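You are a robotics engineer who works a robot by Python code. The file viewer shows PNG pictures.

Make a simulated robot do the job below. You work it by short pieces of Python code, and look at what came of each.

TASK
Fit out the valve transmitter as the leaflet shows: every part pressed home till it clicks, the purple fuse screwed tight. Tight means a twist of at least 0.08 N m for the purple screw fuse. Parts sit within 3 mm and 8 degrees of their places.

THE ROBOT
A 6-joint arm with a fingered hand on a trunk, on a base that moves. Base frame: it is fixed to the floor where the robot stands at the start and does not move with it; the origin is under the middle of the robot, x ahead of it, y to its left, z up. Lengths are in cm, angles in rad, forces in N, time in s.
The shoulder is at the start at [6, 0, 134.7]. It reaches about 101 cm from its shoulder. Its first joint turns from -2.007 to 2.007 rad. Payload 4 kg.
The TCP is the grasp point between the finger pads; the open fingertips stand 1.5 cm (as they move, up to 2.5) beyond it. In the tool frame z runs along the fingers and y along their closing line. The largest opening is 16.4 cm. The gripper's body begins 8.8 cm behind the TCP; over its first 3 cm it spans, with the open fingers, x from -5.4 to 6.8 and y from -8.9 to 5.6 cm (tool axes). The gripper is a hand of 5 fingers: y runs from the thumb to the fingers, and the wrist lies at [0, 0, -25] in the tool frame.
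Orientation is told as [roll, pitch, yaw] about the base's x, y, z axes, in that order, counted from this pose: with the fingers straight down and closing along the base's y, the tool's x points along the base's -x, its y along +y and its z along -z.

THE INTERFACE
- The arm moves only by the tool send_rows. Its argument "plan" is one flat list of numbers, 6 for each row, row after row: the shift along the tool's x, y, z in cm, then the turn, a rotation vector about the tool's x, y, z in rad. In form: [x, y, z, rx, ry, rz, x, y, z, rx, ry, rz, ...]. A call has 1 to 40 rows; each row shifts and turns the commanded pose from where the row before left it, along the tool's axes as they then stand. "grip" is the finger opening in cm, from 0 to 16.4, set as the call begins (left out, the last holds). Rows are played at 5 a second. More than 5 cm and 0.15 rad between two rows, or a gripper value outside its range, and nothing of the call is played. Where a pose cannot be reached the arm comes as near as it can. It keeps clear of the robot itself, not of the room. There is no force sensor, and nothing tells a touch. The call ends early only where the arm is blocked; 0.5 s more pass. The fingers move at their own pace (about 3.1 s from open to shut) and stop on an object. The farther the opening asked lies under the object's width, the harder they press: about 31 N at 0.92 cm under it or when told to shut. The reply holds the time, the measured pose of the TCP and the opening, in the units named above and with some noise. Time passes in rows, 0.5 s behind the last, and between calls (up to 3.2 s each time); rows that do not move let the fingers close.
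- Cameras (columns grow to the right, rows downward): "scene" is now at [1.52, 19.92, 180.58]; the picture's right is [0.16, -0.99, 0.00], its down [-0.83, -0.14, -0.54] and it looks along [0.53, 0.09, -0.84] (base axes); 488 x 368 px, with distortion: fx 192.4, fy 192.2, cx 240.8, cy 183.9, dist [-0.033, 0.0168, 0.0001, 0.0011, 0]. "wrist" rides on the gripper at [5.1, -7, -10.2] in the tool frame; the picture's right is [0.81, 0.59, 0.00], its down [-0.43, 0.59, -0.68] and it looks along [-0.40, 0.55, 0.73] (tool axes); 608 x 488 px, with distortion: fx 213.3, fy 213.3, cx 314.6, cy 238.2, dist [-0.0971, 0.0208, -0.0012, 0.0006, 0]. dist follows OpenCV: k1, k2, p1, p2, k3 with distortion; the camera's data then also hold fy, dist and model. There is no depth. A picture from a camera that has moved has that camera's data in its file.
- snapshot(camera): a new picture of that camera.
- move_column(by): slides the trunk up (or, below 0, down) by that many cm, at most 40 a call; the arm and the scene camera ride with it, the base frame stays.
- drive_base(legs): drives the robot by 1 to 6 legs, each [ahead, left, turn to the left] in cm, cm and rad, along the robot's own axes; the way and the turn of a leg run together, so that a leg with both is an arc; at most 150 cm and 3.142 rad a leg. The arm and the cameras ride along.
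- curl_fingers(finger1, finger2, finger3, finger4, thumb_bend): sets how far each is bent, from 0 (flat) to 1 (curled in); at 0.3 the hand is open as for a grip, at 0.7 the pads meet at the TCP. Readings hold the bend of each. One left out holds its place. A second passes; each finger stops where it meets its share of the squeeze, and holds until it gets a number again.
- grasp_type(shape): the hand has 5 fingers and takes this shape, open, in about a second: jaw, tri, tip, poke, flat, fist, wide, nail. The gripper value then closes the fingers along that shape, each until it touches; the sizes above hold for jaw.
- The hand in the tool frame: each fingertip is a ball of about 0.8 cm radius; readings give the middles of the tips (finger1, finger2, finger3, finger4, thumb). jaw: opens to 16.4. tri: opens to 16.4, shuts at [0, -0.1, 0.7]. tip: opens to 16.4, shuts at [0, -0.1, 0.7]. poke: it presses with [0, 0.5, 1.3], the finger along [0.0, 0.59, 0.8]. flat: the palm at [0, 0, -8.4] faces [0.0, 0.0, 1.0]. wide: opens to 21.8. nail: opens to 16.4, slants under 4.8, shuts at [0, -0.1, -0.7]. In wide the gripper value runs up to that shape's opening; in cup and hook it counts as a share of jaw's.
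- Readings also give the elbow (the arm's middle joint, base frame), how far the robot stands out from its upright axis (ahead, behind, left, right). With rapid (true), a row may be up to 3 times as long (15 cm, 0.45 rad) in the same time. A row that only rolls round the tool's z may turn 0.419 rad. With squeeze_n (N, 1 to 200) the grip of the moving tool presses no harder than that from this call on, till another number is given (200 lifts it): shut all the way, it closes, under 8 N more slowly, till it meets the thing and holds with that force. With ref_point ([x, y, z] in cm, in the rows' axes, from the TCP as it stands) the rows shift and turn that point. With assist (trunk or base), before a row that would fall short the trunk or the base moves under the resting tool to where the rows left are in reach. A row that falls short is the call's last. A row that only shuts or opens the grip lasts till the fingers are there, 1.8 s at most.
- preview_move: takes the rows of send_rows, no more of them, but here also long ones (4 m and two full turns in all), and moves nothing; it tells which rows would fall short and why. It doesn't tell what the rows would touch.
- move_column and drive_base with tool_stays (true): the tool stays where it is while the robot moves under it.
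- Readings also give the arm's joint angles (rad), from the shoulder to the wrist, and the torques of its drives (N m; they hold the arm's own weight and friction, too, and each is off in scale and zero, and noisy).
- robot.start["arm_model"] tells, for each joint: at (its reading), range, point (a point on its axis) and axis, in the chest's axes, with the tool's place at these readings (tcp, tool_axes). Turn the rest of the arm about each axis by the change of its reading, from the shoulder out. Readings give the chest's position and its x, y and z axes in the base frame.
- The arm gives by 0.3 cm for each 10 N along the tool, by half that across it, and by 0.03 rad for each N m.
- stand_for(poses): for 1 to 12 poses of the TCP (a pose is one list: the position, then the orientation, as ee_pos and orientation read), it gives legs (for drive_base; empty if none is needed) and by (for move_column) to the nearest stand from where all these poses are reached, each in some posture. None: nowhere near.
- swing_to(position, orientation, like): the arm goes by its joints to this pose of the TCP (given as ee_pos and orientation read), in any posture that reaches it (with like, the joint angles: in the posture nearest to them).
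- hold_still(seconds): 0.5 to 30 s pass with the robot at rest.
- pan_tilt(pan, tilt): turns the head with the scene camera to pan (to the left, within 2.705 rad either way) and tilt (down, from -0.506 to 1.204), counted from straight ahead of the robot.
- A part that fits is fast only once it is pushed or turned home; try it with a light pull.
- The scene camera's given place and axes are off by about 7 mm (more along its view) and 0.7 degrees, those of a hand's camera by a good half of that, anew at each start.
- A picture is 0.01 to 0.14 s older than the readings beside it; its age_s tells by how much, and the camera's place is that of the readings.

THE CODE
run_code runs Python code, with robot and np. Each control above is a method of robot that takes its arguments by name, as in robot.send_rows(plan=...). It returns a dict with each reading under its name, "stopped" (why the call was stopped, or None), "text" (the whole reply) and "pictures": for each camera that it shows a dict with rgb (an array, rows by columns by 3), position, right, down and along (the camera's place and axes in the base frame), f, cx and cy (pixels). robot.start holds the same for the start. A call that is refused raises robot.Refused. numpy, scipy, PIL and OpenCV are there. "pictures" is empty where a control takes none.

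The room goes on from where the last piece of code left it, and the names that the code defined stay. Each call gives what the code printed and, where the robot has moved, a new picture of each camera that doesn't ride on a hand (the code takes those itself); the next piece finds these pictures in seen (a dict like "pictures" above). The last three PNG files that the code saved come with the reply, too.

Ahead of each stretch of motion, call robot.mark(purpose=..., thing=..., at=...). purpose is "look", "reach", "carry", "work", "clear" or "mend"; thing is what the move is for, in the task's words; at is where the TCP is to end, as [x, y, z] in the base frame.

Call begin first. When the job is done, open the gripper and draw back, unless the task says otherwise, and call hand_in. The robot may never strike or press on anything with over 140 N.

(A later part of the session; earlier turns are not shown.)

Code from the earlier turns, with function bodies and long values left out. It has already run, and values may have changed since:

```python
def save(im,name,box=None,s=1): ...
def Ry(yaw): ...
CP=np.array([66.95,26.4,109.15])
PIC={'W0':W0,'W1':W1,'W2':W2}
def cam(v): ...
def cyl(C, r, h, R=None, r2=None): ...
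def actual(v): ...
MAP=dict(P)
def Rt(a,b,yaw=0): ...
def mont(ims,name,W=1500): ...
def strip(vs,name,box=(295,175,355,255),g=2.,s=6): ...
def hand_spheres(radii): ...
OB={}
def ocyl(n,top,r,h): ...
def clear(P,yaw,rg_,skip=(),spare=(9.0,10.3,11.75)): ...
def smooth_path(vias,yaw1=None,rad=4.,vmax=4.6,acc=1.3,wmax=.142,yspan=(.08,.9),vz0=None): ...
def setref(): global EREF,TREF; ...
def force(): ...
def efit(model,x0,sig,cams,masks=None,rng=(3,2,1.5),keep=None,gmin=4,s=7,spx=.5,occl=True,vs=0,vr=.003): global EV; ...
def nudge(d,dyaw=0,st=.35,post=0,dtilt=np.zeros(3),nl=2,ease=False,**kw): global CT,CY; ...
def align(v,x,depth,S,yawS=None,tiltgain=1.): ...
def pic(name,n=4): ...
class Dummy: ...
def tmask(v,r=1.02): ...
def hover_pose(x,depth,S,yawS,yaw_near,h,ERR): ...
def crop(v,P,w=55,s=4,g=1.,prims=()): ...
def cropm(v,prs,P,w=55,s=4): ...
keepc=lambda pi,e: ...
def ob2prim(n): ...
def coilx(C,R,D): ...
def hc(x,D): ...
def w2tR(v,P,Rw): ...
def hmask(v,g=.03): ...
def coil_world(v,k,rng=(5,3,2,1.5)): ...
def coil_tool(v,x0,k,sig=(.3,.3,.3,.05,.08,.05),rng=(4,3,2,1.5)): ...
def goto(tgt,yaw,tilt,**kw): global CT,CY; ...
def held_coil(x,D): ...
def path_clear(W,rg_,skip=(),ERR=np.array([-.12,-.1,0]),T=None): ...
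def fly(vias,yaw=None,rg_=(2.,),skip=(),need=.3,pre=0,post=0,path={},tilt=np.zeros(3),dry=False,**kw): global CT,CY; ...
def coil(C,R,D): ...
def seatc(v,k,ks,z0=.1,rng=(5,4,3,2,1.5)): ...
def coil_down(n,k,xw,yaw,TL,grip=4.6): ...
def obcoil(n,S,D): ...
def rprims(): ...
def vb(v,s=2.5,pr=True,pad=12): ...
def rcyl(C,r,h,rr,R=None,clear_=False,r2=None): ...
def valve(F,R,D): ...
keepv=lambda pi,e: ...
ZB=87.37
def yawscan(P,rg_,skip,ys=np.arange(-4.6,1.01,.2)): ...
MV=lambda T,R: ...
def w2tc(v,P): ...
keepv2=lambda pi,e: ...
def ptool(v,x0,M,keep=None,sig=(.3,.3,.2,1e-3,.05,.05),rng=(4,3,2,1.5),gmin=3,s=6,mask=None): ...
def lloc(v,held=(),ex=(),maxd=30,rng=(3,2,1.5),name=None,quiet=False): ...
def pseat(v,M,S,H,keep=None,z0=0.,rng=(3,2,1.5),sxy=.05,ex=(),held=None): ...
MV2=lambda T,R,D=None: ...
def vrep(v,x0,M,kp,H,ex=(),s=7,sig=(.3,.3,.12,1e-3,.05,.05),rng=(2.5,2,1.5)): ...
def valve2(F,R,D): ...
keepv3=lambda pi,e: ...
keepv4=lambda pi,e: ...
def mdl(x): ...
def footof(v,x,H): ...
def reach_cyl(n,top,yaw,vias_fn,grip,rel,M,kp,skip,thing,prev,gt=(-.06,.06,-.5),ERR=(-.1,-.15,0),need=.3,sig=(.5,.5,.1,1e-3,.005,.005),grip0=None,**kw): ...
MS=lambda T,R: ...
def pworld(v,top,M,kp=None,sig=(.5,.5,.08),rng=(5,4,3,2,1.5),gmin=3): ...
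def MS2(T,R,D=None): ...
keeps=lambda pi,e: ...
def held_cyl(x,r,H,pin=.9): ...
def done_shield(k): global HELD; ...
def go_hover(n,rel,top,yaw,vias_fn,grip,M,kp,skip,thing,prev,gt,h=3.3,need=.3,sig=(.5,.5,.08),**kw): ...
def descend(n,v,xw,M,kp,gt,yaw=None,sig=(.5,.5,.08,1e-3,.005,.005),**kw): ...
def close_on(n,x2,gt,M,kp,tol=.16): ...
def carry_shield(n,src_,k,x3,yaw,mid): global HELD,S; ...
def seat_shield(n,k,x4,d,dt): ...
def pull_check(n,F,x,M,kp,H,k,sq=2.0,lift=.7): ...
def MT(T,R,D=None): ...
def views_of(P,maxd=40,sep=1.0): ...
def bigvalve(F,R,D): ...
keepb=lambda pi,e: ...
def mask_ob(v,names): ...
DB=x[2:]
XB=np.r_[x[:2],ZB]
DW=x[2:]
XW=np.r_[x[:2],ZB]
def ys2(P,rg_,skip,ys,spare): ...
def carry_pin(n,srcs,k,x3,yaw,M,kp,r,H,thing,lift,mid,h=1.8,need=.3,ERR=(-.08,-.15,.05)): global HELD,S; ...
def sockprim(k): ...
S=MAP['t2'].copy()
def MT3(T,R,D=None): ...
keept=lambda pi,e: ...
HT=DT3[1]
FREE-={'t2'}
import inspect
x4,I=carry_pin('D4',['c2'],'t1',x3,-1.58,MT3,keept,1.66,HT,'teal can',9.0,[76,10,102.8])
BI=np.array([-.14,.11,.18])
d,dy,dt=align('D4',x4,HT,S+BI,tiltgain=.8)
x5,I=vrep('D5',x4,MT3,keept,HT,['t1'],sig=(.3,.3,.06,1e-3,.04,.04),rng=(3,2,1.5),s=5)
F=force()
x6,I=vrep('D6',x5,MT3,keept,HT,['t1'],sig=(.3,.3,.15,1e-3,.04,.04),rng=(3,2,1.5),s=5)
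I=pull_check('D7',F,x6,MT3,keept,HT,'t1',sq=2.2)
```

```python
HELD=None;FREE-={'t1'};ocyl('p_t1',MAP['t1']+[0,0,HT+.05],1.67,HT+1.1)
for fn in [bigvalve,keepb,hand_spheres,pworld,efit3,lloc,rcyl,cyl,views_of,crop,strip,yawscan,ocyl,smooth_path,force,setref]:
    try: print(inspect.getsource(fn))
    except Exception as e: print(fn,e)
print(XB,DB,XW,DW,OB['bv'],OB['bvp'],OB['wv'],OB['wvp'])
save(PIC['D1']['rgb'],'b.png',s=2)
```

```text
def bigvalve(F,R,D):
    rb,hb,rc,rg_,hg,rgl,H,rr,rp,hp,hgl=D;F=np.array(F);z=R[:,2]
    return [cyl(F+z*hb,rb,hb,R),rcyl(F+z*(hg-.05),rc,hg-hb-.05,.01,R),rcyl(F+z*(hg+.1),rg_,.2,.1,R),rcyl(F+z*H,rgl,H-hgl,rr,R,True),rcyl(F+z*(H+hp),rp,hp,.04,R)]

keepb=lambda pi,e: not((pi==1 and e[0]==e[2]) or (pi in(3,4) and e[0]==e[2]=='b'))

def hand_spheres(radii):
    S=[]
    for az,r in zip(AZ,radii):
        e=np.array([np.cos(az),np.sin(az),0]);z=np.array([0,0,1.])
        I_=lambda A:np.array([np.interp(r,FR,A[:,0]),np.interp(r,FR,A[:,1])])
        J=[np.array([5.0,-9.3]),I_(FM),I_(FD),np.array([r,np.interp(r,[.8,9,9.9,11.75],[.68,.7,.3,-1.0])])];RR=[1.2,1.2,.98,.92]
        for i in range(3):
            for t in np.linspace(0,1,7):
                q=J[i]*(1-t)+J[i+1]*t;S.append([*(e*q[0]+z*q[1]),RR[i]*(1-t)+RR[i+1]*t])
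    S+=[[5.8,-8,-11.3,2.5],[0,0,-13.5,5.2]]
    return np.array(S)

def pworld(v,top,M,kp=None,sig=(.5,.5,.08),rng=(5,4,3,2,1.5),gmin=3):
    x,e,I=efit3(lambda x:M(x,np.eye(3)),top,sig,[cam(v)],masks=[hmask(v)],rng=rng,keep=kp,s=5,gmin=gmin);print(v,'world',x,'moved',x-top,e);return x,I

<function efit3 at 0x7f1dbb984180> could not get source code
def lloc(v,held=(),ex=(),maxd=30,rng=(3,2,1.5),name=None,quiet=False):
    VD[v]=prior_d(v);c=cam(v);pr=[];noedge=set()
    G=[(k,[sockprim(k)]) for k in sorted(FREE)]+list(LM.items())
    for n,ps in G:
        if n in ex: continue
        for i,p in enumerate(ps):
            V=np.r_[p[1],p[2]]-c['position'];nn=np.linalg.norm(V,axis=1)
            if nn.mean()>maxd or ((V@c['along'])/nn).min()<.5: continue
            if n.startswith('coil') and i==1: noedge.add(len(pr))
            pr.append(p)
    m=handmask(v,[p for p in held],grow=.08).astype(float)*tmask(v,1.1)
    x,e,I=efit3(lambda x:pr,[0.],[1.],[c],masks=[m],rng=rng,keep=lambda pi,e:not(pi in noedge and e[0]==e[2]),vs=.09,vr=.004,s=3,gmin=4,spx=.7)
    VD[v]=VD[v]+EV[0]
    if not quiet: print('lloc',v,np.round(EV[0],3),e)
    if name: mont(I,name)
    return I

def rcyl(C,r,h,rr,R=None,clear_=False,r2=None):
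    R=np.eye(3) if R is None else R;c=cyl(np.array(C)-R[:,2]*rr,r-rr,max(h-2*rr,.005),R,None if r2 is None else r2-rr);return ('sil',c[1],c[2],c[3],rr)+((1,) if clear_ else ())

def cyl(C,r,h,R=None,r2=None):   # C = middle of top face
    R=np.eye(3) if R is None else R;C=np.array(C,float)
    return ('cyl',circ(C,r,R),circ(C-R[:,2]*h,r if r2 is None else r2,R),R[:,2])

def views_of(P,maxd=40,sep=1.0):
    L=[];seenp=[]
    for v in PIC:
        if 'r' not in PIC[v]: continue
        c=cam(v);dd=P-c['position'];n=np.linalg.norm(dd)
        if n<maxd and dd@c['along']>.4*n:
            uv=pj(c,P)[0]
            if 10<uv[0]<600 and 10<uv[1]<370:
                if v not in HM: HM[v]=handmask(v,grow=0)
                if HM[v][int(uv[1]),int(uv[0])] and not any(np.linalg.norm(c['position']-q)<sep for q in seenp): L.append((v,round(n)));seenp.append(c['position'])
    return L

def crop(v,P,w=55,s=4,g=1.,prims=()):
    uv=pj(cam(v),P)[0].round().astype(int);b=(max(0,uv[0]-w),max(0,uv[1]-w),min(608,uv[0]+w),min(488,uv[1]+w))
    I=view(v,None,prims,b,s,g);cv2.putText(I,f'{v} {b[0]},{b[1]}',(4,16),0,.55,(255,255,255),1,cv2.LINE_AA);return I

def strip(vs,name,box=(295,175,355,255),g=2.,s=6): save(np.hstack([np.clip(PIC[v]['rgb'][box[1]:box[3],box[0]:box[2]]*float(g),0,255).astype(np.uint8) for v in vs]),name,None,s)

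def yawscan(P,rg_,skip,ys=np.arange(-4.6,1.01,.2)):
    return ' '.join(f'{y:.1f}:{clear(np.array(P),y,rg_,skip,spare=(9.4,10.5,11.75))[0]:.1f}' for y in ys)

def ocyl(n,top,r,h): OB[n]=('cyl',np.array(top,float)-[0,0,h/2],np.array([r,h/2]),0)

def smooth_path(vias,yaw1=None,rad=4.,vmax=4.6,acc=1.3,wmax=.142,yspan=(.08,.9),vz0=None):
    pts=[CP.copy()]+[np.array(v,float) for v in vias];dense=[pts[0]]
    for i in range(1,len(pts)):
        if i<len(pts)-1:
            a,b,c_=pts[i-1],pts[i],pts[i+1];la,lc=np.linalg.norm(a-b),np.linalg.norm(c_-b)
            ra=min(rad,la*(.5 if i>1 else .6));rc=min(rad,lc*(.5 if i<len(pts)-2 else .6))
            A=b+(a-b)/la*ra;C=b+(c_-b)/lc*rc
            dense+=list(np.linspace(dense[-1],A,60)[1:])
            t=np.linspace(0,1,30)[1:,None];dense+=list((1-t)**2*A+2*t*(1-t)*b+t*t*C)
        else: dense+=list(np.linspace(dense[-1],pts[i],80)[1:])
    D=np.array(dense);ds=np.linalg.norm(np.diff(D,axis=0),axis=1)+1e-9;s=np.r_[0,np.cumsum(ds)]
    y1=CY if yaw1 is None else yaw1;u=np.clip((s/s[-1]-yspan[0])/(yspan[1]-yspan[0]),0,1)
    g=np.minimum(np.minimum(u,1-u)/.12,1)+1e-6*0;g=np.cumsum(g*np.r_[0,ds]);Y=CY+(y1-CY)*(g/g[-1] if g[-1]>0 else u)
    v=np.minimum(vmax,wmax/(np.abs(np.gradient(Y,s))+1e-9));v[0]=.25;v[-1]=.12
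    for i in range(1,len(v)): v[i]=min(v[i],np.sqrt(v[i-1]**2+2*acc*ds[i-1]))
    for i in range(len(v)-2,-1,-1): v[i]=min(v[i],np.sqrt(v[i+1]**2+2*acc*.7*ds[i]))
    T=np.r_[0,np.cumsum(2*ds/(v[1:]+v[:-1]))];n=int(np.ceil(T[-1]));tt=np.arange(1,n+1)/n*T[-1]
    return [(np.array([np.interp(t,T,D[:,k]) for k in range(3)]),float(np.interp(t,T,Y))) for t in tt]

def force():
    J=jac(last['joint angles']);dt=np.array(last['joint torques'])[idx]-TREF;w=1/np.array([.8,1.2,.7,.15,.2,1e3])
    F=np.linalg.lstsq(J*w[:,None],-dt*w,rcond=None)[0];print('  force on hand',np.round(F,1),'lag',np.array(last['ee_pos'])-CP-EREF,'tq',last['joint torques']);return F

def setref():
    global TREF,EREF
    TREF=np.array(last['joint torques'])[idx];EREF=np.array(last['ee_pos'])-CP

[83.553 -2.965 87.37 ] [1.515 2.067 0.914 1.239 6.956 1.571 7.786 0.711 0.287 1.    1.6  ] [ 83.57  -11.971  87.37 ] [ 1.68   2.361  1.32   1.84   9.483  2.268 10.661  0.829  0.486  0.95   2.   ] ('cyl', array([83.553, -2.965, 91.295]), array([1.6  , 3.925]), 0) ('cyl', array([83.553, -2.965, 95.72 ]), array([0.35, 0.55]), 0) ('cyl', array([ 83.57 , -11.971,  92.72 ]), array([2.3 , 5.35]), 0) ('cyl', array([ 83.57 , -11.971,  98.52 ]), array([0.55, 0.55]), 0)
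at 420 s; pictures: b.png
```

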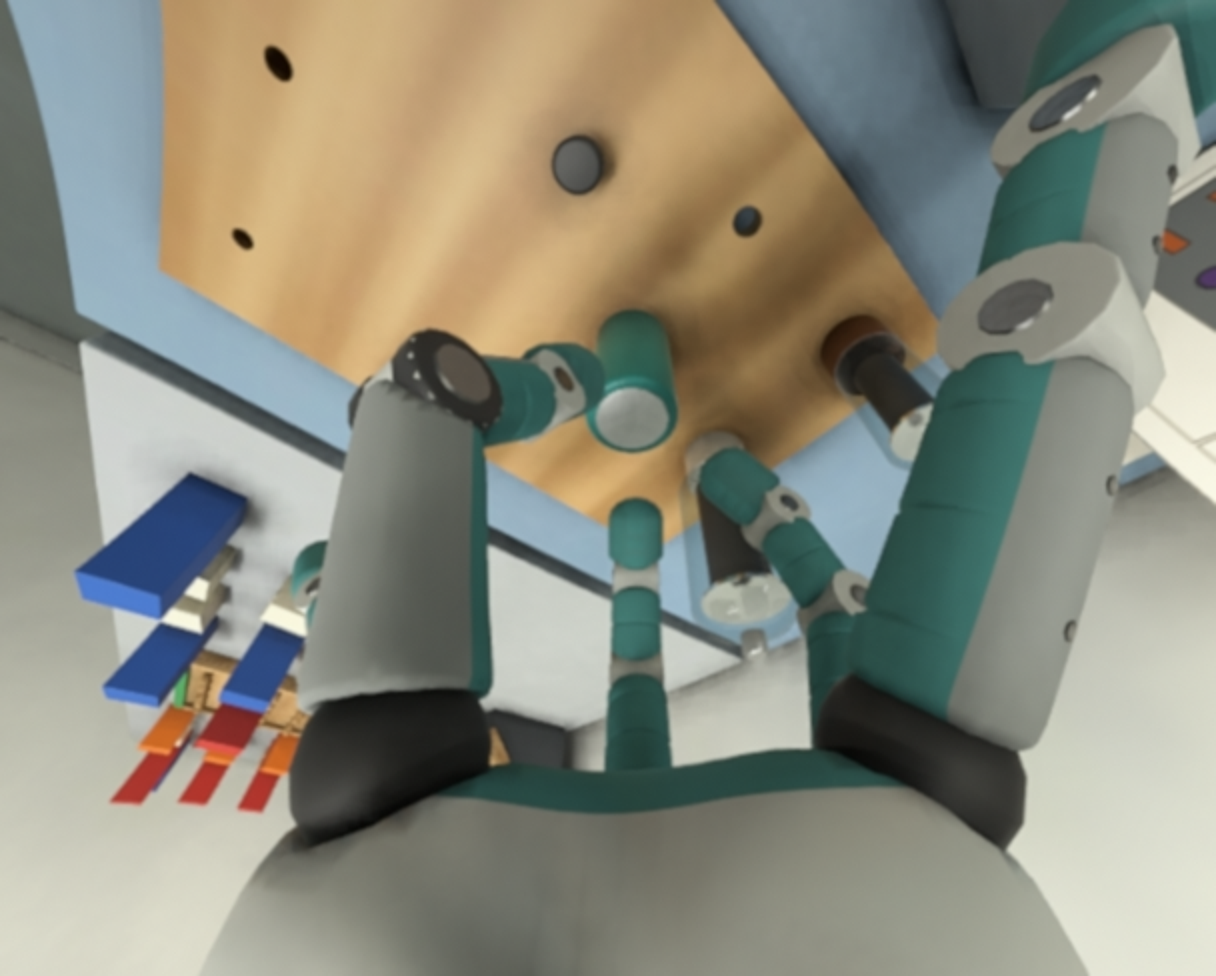

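```python
MB=lambda T,R:bigvalve(np.array(T)-R[:,2]*DB[6],R,DB)
MW=lambda T,R:bigvalve(np.array(T)-R[:,2]*DW[6],R,DW)
HB,HW=DB[6],DW[6]
GB=np.array([-.14,-.13,-.9])
ys=np.arange(-2.6,-.79,.1)
print('pick brown',yawscan(XB+[0,0,HB-.9],(1.57+.8,2.2+.8),['bv','bvp','rboard'],ys))
print('place brown',yawscan(MAP['brown']+[0,0,HB-.9],(1.57+.8,2.2+.8),['s_brown'],ys))
OB0=dict(OB)
for k in('bv','bvp'):OB.pop(k)
ocyl('p_bv',MAP['brown']+[0,0,HB],1.6,HB);ocyl('p_bvp',MAP['brown']+[0,0,HB+1],.35,1)
print('pick white',yawscan(XW+[0,0,HW-1.0],(2.27+.8,2.9+.8),['wv','wvp','rboard'],ys))
print('place white',yawscan(MAP['white']+[0,0,HW-1.],(2.27+.8,2.9+.8),['s_white'],ys))
for k in('wv','wvp'):OB.pop(k)
ocyl('p_wv',MAP['white']+[0,0,HW],2.3,HW);ocyl('p_wvp',MAP['white']+[0,0,HW+1],.5,1)
ys=np.arange(-4.6,1.01,.2)
print('place bc',yawscan(MAP['brown']+[0,0,HB+1.55],(.875+.8,1.5+.8),['p_bvp','p_bv'],ys))
print('place rc',yawscan(MAP['white']+[0,0,HW+1.55],(1.27+.8,1.9+.8),['p_wvp','p_wv'],ys))
print('pick bc',yawscan(np.array([69.34,-5.7,89.05]),(.875+.8,1.5+.8),['bc','rboard'],ys))
print('pick rc',yawscan(np.array([68.87,-19.59,89.05]),(1.27+.8,1.9+.8),['rc','rboard'],ys))
OB.clear();OB.update(OB0)
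print(OB['leaflet'],OB['rboard'],OB['chassis'],OB['blocks'])
print(list(PIC.keys()))
```

```text
pick brown -2.6:-4.7 -2.5:-3.8 -2.4:-2.8 -2.3:-1.7 -2.2:-0.6 -2.1:0.5 -2.0:1.1 -1.9:1.1 -1.8:1.1 -1.7:0.5 -1.6:-0.4 -1.5:-1.2 -1.4:-2.0 -1.3:-2.9 -1.2:-2.8 -1.1:-1.9 -1.0:-1.1 -0.9:-0.3 -0.8:0.5
place brown -2.6:2.0 -2.5:1.9 -2.4:1.6 -2.3:0.9 -2.2:0.2 -2.1:-0.5 -2.0:-0.8 -1.9:-0.8 -1.8:-0.6 -1.7:0.0 -1.6:0.7 -1.5:1.4 -1.4:1.7 -1.3:1.6 -1.2:1.6 -1.1:1.8 -1.0:2.0 -0.9:1.6 -0.8:1.5
pick white -2.6:2.6 -2.5:3.3 -2.4:2.8 -2.3:2.3 -2.2:1.9 -2.1:1.9 -2.0:2.5 -1.9:3.4 -1.8:4.5 -1.7:5.6 -1.6:6.8 -1.5:8.0 -1.4:8.5 -1.3:8.3 -1.2:8.1 -1.1:7.8 -1.0:7.7 -0.9:7.7 -0.8:7.7
place white -2.6:2.6 -2.5:2.9 -2.4:2.0 -2.3:1.3 -2.2:0.7 -2.1:0.3 -2.0:-0.4 -1.9:-0.5 -1.8:0.1 -1.7:0.6 -1.6:1.1 -1.5:1.8 -1.4:2.6 -1.3:3.5 -1.2:3.7 -1.1:3.4 -1.0:3.2 -0.9:3.0 -0.8:2.9
place bc -4.6:0.2 -4.4:-0.4 -4.2:-0.7 -4.0:-0.7 -3.8:-1.2 -3.6:-1.8 -3.4:-1.9 -3.2:-1.5 -3.0:-0.7 -2.8:0.6 -2.6:1.5 -2.4:1.6 -2.2:1.9 -2.0:1.7 -1.8:1.1 -1.6:-0.6 -1.4:-2.3 -1.2:-2.2 -1.0:-0.5 -0.8:1.2 -0.6:2.5 -0.4:1.0 -0.2:-0.4 0.0:-1.3 0.2:-1.8 0.4:-1.9 0.6:-1.4 0.8:-0.5 1.0:-1.4
place rc -4.6:2.2 -4.4:2.0 -4.2:1.7 -4.0:0.3 -3.8:-0.7 -3.6:-1.3 -3.4:-1.4 -3.2:-1.1 -3.0:-0.2 -2.8:1.0 -2.6:2.6 -2.4:3.8 -2.2:2.7 -2.0:2.0 -1.8:2.1 -1.6:3.1 -1.4:4.2 -1.2:4.9 -1.0:4.7 -0.8:4.8 -0.6:3.1 -0.4:1.4 -0.2:0.1 0.0:-0.9 0.2:-1.4 0.4:-1.4 0.6:-1.0 0.8:-0.1 1.0:1.2
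pick bc -4.6:-1.0 -4.4:-1.1 -4.2:-0.8 -4.0:0.0 -3.8:1.2 -3.6:2.8 -3.4:4.7 -3.2:5.2 -3.0:4.6 -2.8:3.0 -2.6:1.3 -2.4:0.1 -2.2:-0.8 -2.0:-1.1 -1.8:-1.1 -1.6:-0.5 -1.4:0.5 -1.2:0.7 -1.0:2.3 -0.8:4.5 -0.6:5.3 -0.4:5.4 -0.2:5.8 0.0:6.1 0.2:5.6 0.4:5.3 0.6:5.2 0.8:3.7 1.0:1.6
pick rc -4.6:1.5 -4.4:0.8 -4.2:2.1 -4.0:4.2 -3.8:6.5 -3.6:8.2 -3.4:7.7 -3.2:7.5 -3.0:7.6 -2.8:8.0 -2.6:7.0 -2.4:4.8 -2.2:2.6 -2.0:1.0 -1.8:1.2 -1.6:3.0 -1.4:4.9 -1.2:4.8 -1.0:5.1 -0.8:5.9 -0.6:7.2 -0.4:7.8 -0.2:8.2 0.0:6.9 0.2:5.9 0.4:5.3 0.6:5.0 0.8:5.2 1.0:5.1
('box', array([96., 24., 98.]), array([ 8.5, 22. , 14. ]), 0) ('box', array([ 71.5, -10.3,  86.6]), array([15.25, 10.65,  0.75]), 0) ('box', array([70.28, 26.8 , 88.7 ]), array([10.2, 21. ,  3. ]), -0.052) ('box', array([ 70. , -51. ,  94.5]), array([17. , 14. ,  8.5]), 0)
['W0', 'W1', 'W2', 'L1', 'L2', 'L3', 'F1', 'F2', 'F2b', 'F3', 'F4', 'F5', 'F6', 'F7', 'F8', 'F9', 'F10', 'F11', 'F12', 'F13', 'F14', 'F15', 'F16', 'F17', 'F18', 'F19', 'F20', 'F21', 'F22', 'F23', 'F24', 'F25', 'F26', 'F27', 'F28', 'F29', 'O1', 'O2', 'O3', 'O4', 'O5', 'O6', 'O7', 'O8', 'O9', 'O10', 'O11', 'O12', 'O13', 'O14', 'O15', 'O16', 'O20', 'O21', 'O22', 'O23', 'O24', 'O25', 'O26', 'O27', 'O28', 'G1', 'G2', 'G3', 'G4', 'G5', 'G6', 'G7p', 'G7q', 'G7r', 'G7r0', 'G7s', 'G8', 'G9', 'G10p', 'G10q', 'G10r', 'G10s', 'G11', 'G12', 'G13', 'G14', 'G15', 'G16', 'G17', 'G18', 'G19', 'G20', 'G21', 'G22', 'G23', 'G24', 'G25', 'G26', 'G27', 'G28', 'G30', 'G31', 'G32', 'G33', 'G34', 'G35', 'G36', 'G37', 'G40', 'G41a', 'G41b', 'G42', 'P1', 'P2', 'P3', 'P4', 'P5', 'P6', 'P7a', 'P7b', 'P8', 'Q1', 'Q2', 'Q2b', 'Q3', 'Q4', 'Q5', 'Q6', 'Q7', 'Q8a', 'Q8b', 'Q9', 'R1', 'R2', 'R3', 'R4', 'R5', 'R6', 'R7', 'R8', 'R9', 'R10a', 'R10b', 'R11', 'Y1', 'Y2', 'Y3', 'Y4', 'Y5', 'Y6', 'Y7', 'Y8', 'Y9', 'Y10a',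 'Y10b', 'Y11', 'Y12a', 'Y12b', 'Y13', 'B1', 'B2', 'B3', 'B3b', 'B4', 'B5', 'B6', 'B7a', 'B7b', 'B7c', 'B8', 'V1', 'V2', 'V3', 'V4', 'V5', 'V6', 'V7', 'V8a', 'V8b', 'V9', 'W11', 'W12', 'W13', 'W14', 'W15', 'W16a', 'W16b', 'W17', 'X1', 'X2', 'X3', 'X4', 'X5', 'X6a', 'X6b', 'X7', 'S1', 'S2', 'S3', 'S4', 'S5', 'S6', 'S7', 'S8', 'S9a', 'S9b', 'S10', 'T1', 'T2', 'T3', 'T4', 'T5', 'T6', 'T7a', 'T7b', 'T8', 'U1', 'U2', 'U3', 'U4', 'U5', 'U6', 'U7a', 'U7b', 'U8', 'C1', 'C2', 'C3', 'C4', 'C5', 'C6', 'C7', 'C8a', 'C8b', 'C9', 'D1', 'D2', 'D3', 'D4', 'D5', 'D6', 'D7a', 'D7b']
at 420 s; pictures: none, as the robot has not moved
```

```python
topB=XB+[0,0,HB]
Pg=topB-Ry(-1.9)@GB;Ph=Pg+[.08,.15,3.3];print(Pg,Ph)
for vf in [lambda Ph:[CP+[0,0,4.2],[78,15,103.6],Ph+[-1.2,2.5,5.0],Ph+[0,0,2.5],Ph],lambda Ph:[CP+[0,0,4.0],[78.5,10,103.2],Ph+[-.5,1.5,4.6],Ph]]:
    W=smooth_path(vf(Ph),-1.9);print(len(W),path_clear(W,(4.5/2+.8,),['rboard','p_t1']),path_clear(W,(4.5/2+.8,),['rboard']))
    print([path_clear([w],(4.5/2+.8,),['rboard'])[:2] for w in W])
```

```text
[83.722 -2.874 94.256] [83.802 -2.724 97.556]
13 (-0.99, 'leaflet', 8) (-0.99, 'leaflet', 8)
[(0.23, 'p_t1'), (1.45, 'p_t1'), (2.61, 'p_t2'), (2.73, 'p_t1'), (2.93, 'p_t1'), (2.94, 'leaflet'), (1.61, 'leaflet'), (0.24, 'leaflet'), (-0.99, 'leaflet'), (0.8, 'leaflet'), (0.97, 'leaflet'), (0.95, 'leaflet'), (0.95, 'leaflet')]
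13 (-0.91, 'leaflet', 8) (-0.91, 'leaflet', 8)
[(0.23, 'p_t1'), (1.41, 'p_t1'), (2.37, 'p_t2'), (2.39, 'p_t1'), (2.52, 'p_t1'), (3.25, 'leaflet'), (2.31, 'leaflet'), (0.66, 'leaflet'), (-0.91, 'leaflet'), (0.35, 'leaflet'), (0.7, 'leaflet'), (0.86, 'leaflet'), (0.95, 'leaflet')]
at 420 s; pictures: none, as the robot has not moved
```

```python
for vf in [lambda Ph:[CP+[0,0,4.2],[78,6,103.4],Ph+[-1.5,.3,4.8],Ph+[0,0,2.5],Ph],lambda Ph:[CP+[0,0,4.2],[78.5,3,103.2],Ph+[-.6,0,4.4],Ph],lambda Ph:[CP+[0,0,4.2],[78.,1,103.2],Ph+[-.4,0,3.6],Ph]]:
    W=smooth_path(vf(Ph),-1.9);print(len(W))
    print([path_clear([w],(4.5/2+.8,),['rboard'])[:2] for w in W])
```

```text
13
[(0.23, 'p_t1'), (1.56, 'p_t1'), (2.61, 'p_t2'), (2.55, 'p_t1'), (2.95, 'p_t1'), (3.76, 'leaflet'), (3.39, 'leaflet'), (2.08, 'leaflet'), (0.24, 'leaflet'), (1.71, 'leaflet'), (1.08, 'leaflet'), (0.95, 'leaflet'), (0.95, 'leaflet')]
13
[(0.23, 'p_t1'), (1.54, 'p_t1'), (2.56, 'p_t2'), (2.48, 'p_t1'), (2.77, 'p_t1'), (3.51, 'leaflet'), (3.18, 'leaflet'), (2.44, 'leaflet'), (0.47, 'leaflet'), (1.29, 'leaflet'), (1.2, 'leaflet'), (1.0, 'leaflet'), (0.95, 'leaflet')]
13
[(0.23, 'p_t1'), (1.57, 'p_t1'), (2.59, 'p_t2'), (2.48, 'p_t1'), (2.9, 'p_t1'), (3.86, 'leaflet'), (3.62, 'leaflet'), (3.26, 'leaflet'), (1.44, 'leaflet'), (1.24, 'leaflet'), (1.18, 'leaflet'), (0.99, 'leaflet'), (0.95, 'leaflet')]
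at 420 s; pictures: none, as the robot has not moved
```

```python
xw,I=go_hover('E1','D8',topB,-1.9,lambda Ph:[CP+[0,0,4.2],[78.,1,103.2],Ph+[-.4,0,3.6],Ph],4.5,MB,keepb,['rboard','p_t1'],'brown-based valve','teal can',GB)
mont(I,'a.png');save(PIC['E1']['rgb'],'b.png',s=2)
```

```text
t 421.9 cmd [77.208 29.351 98.945] err [ 0.122 -0.061 -0.125] rot err [-0.     0.009  0.004] grip 4.51 
rows 13 clearance (0.95, 'leaflet', 12)
t 425.6 cmd [83.802 -2.724 97.556] err [-0.182  0.034 -0.136] rot err [ 0.004  0.004 -0.001] grip 4.51 
E1 world [83.512 -2.806 95.17 ] moved [-0.041  0.159  0.015] (0.41, 152)
at 426 s; pictures: scene, a.png, b.png
```

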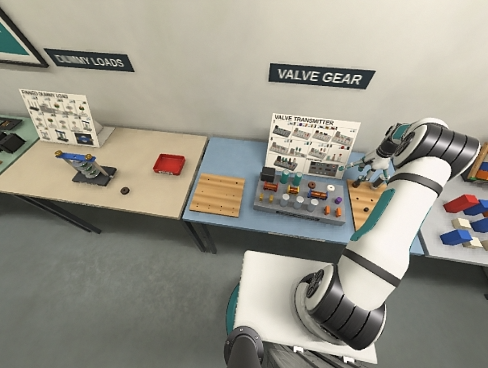

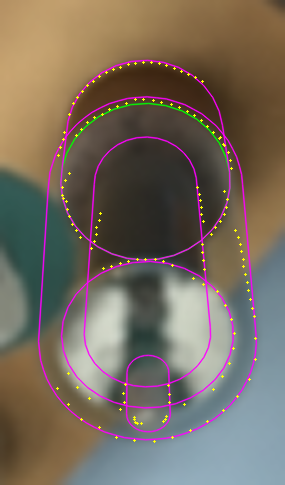

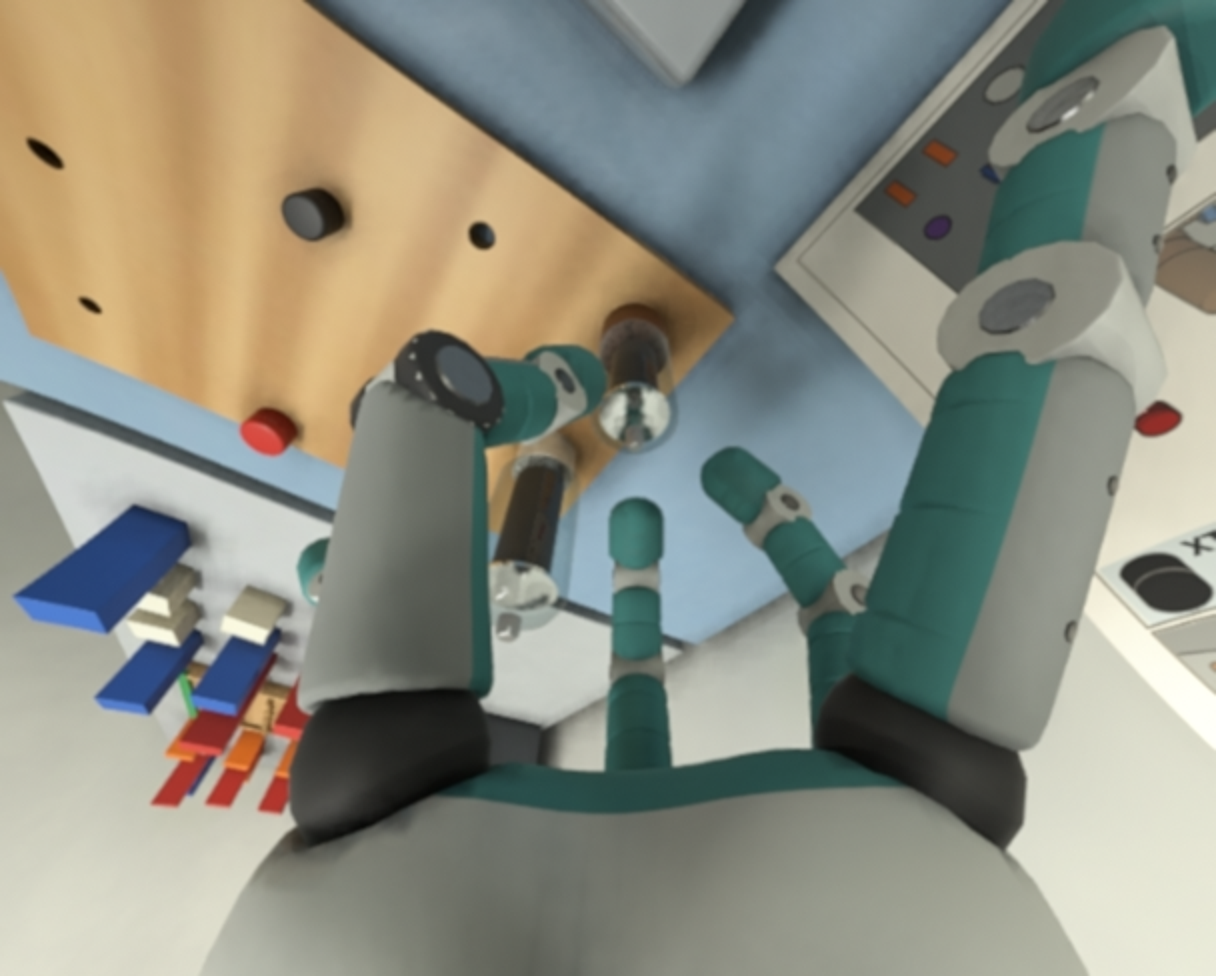

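```python
print(clear(xw-Ry(-1.9)@GB,-1.9,(3.05,2.37),['rboard','bv','bvp']))
x2,I=descend('E2','E1',xw,MB,keepb,GB)
mont(I+[crop('E2',xw-[0,0,3],w=55,s=6)],'a.png')
```

```text
(0.87, 'leaflet')
t 426.7 cmd [83.817 -2.607 94.308] err [-0.037 -0.173 -0.088] rot err [ 0.002  0.007 -0.002] grip 4.51 
E2 in hand [-0.189 -0.249 -0.983  0.    -0.01  -0.001] (0.36, 179)
at 427 s; pictures: scene, a.png
```

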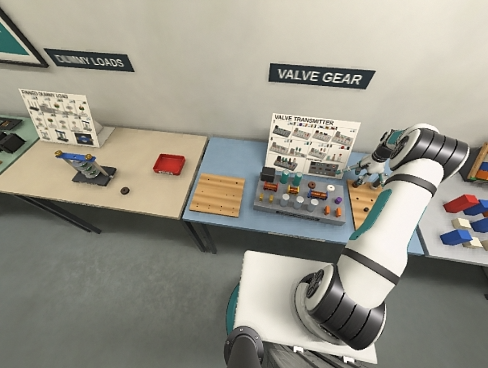

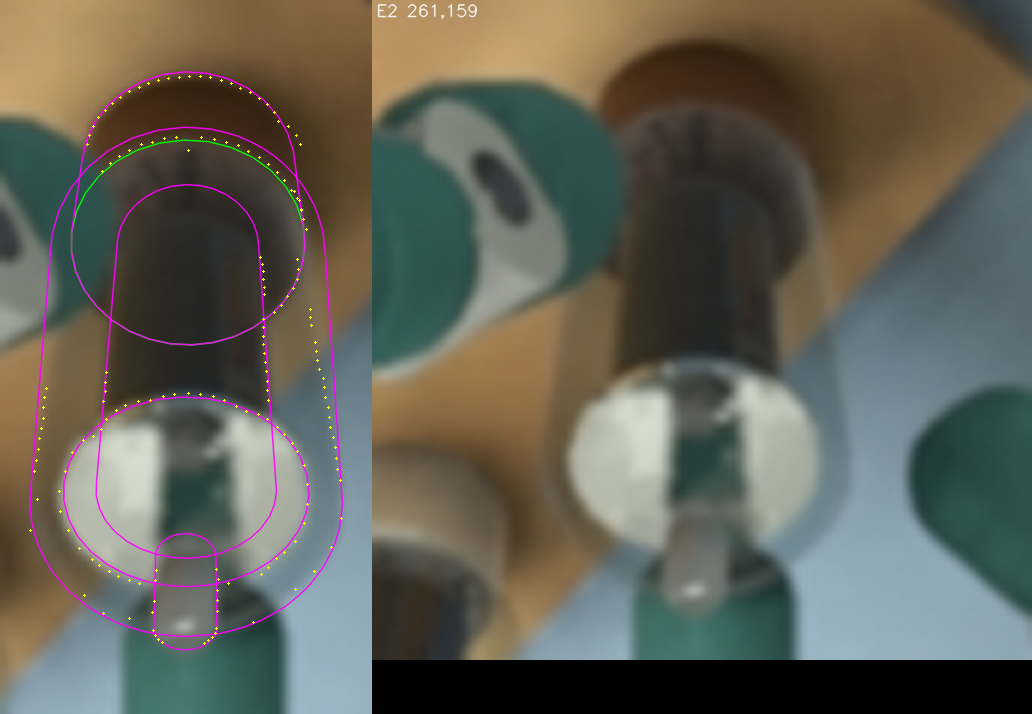

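```python
def bigv2(F,R,D):
    rb,hb,rc,rg_,hg,rgl,H,rr,rp,hp,rgb_,rb2=D;F=np.array(F);z=R[:,2]
    return [cyl(F+z*hb,rb,hb,R,rb2),rcyl(F+z*(hg-.05),rc,hg-hb-.05,.01,R),rcyl(F+z*(hg+.1),rg_,.2,.1,R),rcyl(F+z*H,rgl,H-hb+rr,rr,R,True,rgb_),rcyl(F+z*(H+hp),rp,hp,.04,R)]
keepb2=lambda pi,e: not((pi==1 and e[0]==e[2]) or (pi in(3,4) and e[0]==e[2]=='b'))
vs=views_of(XB+[0,0,4],maxd=30);print(vs)
mont([crop(v,XB+[0,0,4.5],w=45,s=4) for v,_ in vs],'a.png')
```

```text
[('F24', 24), ('O6', 30), ('T3', 29), ('D1', 20), ('E1', 18), ('E2', 15)]
at 427 s; pictures: a.png
```

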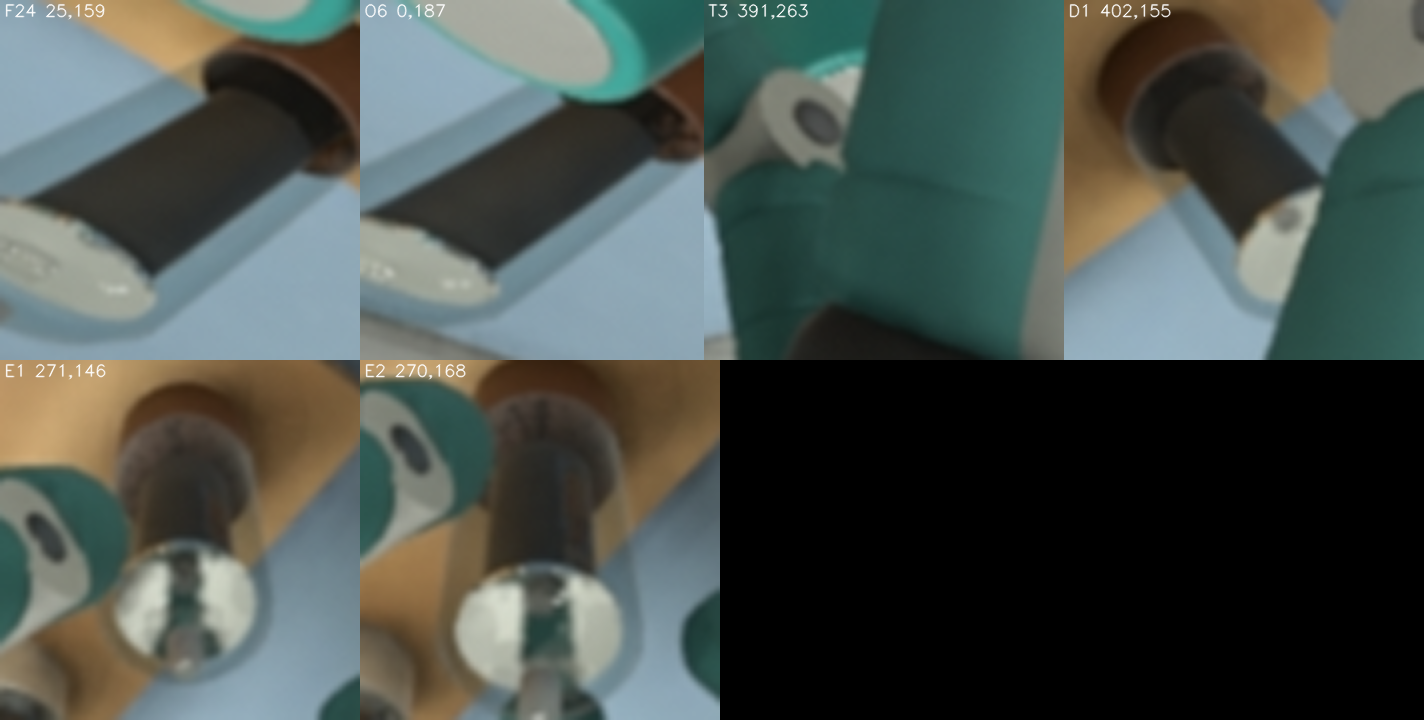

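```python
D0=np.r_[DB[:10],1.45,1.5]
x0=np.r_[xw[:2],D0];sig=np.r_[.3,.3,.1,.25,.1,.1,.3,.1,.3,.2,.05,.2,.15,.1]
V=['F24','D1','D2','E1','E2']
xf,e,I=efit3(lambda x:bigv2([x[0],x[1],ZB],np.eye(3),x[2:]),x0,sig,[cam(v) for v in V],masks=[hmask(v) for v in V],rng=(3,2,1.5,1.2),keep=keepb2,vs=.1,vr=.003,s=6,gmin=2)
print(xf,e,EV);mont(I,'a.png')
```

```text
[83.479 -2.895  1.494  2.039  0.918  1.279  6.903  1.566  7.774  0.776  0.287  0.829  1.556  1.545] (0.16, 906) [[-0.     0.     0.    -0.019  0.028 -0.016]
 [ 0.    -0.001 -0.001  0.031 -0.046  0.001]
 [ 0.001 -0.001  0.     0.023  0.029  0.057]
 [-0.001  0.001 -0.    -0.031 -0.041 -0.04 ]
 [ 0.     0.002  0.    -0.001  0.04   0.015]]
at 427 s; pictures: a.png
```

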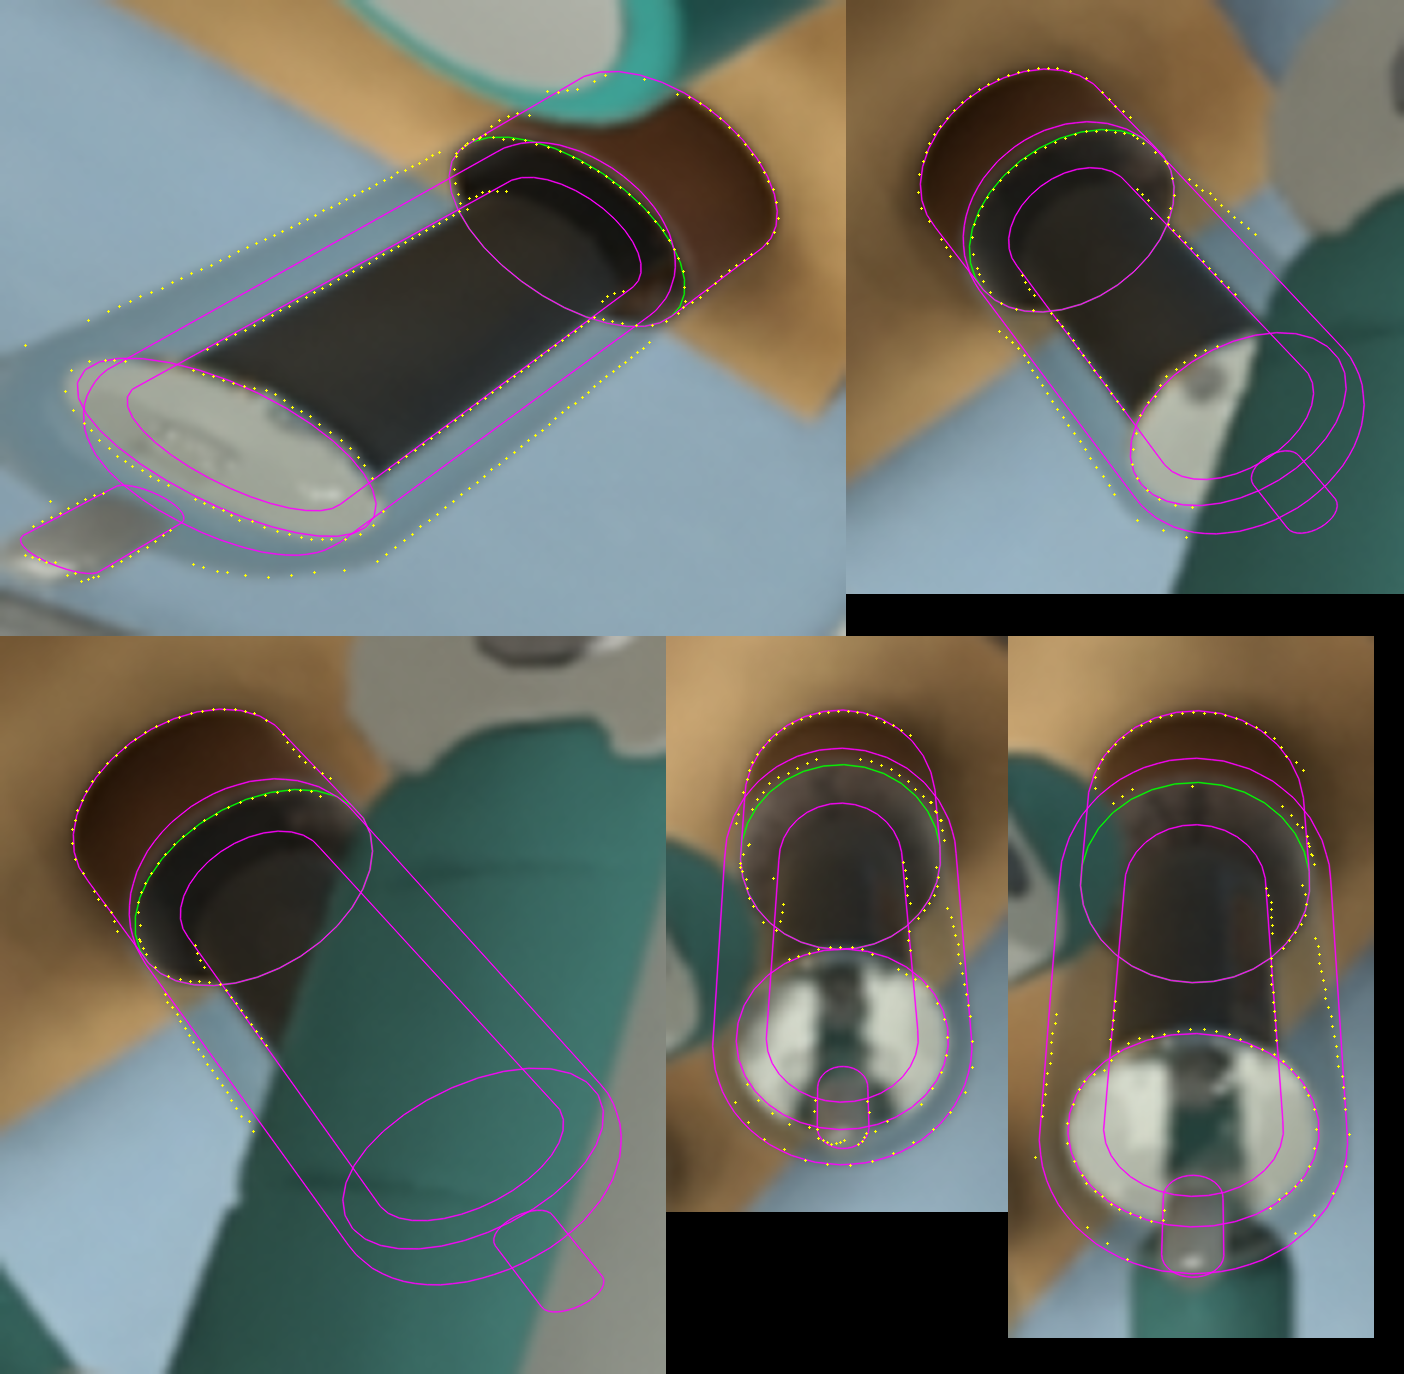

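```python
DB2=xf[2:].copy();HB=DB2[6];XB2=np.r_[xf[:2],ZB]
MB=lambda T,R:bigv2(np.array(T)-R[:,2]*HB,R,DB2)
x2,I=ptool('E2',x2,MB,keepb2,sig=(.5,.5,.1,1e-3,.03,.03),rng=(2,1.5),mask=tmask('E2',1.1))
p,R=actual('E2');up=R@Rt(x2[4],x2[5])[:,2];print('up',up,'foot',p+R@x2[:3]-up*HB-XB2)
x3,I2=close_on('E3',x2,GB,MB,keepb2);mont(I+I2,'a.png')
```

```text
E2 in hand [-0.228 -0.206 -0.99  -0.    -0.012  0.001] (0.27, 193)
up [-0.006  0.002  1.   ] foot [ 0.038 -0.026  0.025]
t 428.2 cmd [83.817 -2.607 94.308] err [-0.047 -0.183 -0.078] rot err [ 0.001  0.005 -0.   ] grip 2.76 
[[10.72, -3.44, -0.58], [1.07, 1.48, 0.61], [-1.25, 1.88, 0.78], [-10.75, -3.51, -0.44], [0.05, -2.13, 0.58]]
E3 in hand [-0.278 -0.215 -1.072 -0.    -0.009  0.021] (0.27, 168)
at 428 s; pictures: scene, a.png
```

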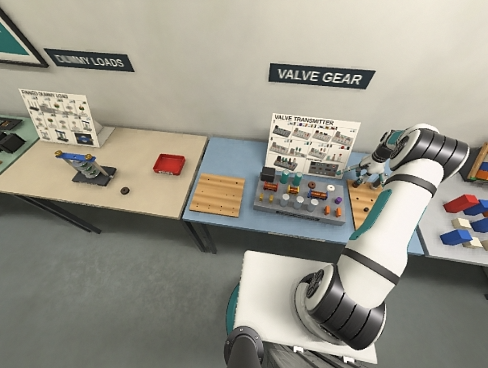

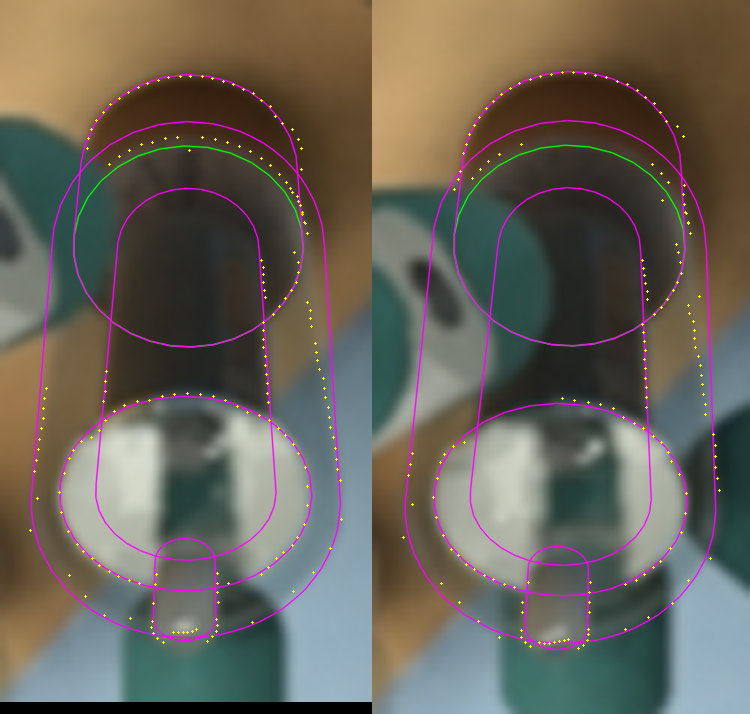

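```python
keepb3=lambda pi,e: keepb2(pi,e) and not(pi==0 and e[0]==e[2]=='t')
x3,I=ptool('E3',x3,MB,keepb3,sig=(.3,.3,.08,1e-3,.04,.04),rng=(2,1.5))
OB0=dict(OB);OB.pop('bv');OB.pop('bvp')
HELD=held_cyl(x3,1.58,HB,pin=1.2)
tgt,yw,tl=hover_pose(x3,HB,MAP['brown'],None,-1.42,1.8,np.array([-.08,-.15,.05]));print(tgt,yw,tl)
for vias in [[CP+[0,0,4],[78.5,0,103.3],tgt+[0,-3,2.3],tgt+[0,0,1.7],tgt],[CP+[0,0,5],[78,-1,103.5],tgt+[0,-5,2.3],tgt+[0,0,1.7],tgt],[CP+[0,0,3.5],[79,-2,102.5],[77,6,104],tgt+[0,-3,2.3],tgt+[0,0,1.7],tgt]]:
    W=smooth_path(vias,yw);print(len(W),[path_clear([w],(2.37,),['rboard'])[:2] for w in W])
OB.update(OB0)
```

```text
E3 in hand [-0.26  -0.239 -1.106 -0.    -0.01   0.019] (0.23, 148)
[ 76.99   21.539 101.301] -1.42 [-0.018  0.004  0.   ]
12 [(0.85, 'leaflet'), (0.89, 'leaflet'), (1.08, 'leaflet'), (2.07, 'leaflet'), (3.66, 'leaflet'), (3.73, 'held-s_white'), (2.75, 'held-s_white'), (3.42, 'held-s_white'), (2.79, 'held-s_brown'), (2.21, 'held-s_brown'), (1.08, 'held-s_brown'), (0.57, 'held-s_brown')]
12 [(0.85, 'leaflet'), (0.88, 'leaflet'), (1.44, 'leaflet'), (2.49, 'leaflet'), (4.08, 'leaflet'), (3.98, 'held-chassis'), (2.82, 'held-s_white'), (3.19, 'held-s_white'), (2.78, 'held-s_brown'), (2.14, 'held-s_brown'), (1.1, 'held-s_brown'), (0.57, 'held-s_brown')]
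12 [(0.85, 'leaflet'), (1.0, 'leaflet'), (1.7, 'leaflet'), (2.66, 'leaflet'), (4.15, 'leaflet'), (4.26, 'held-s_white'), (3.06, 'held-s_white'), (3.4, 'held-s_white'), (2.85, 'held-s_brown'), (2.24, 'held-s_brown'), (1.1, 'held-s_brown'), (0.57, 'held-s_brown')]
at 428 s; pictures: none, as the robot has not moved
```

```python
x4,I=carry_pin('E4',['bv','bvp'],'brown',x3,-1.42,MB,keepb3,1.58,HB,'brown-based valve',4.5,[78.3,-.5,103.3]); mont(I,'a.png'); save(PIC['E4']['rgb'],'b.png',s=1.6)
```

```text
rows 12 clearance (0.57, 'held-s_brown', 11)
t 431.0 cmd [ 76.99   21.539 101.301] err [-0.17   0.021 -0.071] rot err [-0.003  0.001 -0.   ] grip 2.74 
E4 in hand [-0.331 -0.248 -1.125 -0.    -0.008  0.049] (0.3, 145)
    up [ 0.007 -0.03   1.   ] top [-0.046  0.135  9.646] foot [-0.098  0.365  1.875] hand z 101.4
lloc E4 [ 0.     0.001 -0.     0.075  0.04   0.108] (0.34, 662)
at 431 s; pictures: scene, c.png, a.png, b.png
```

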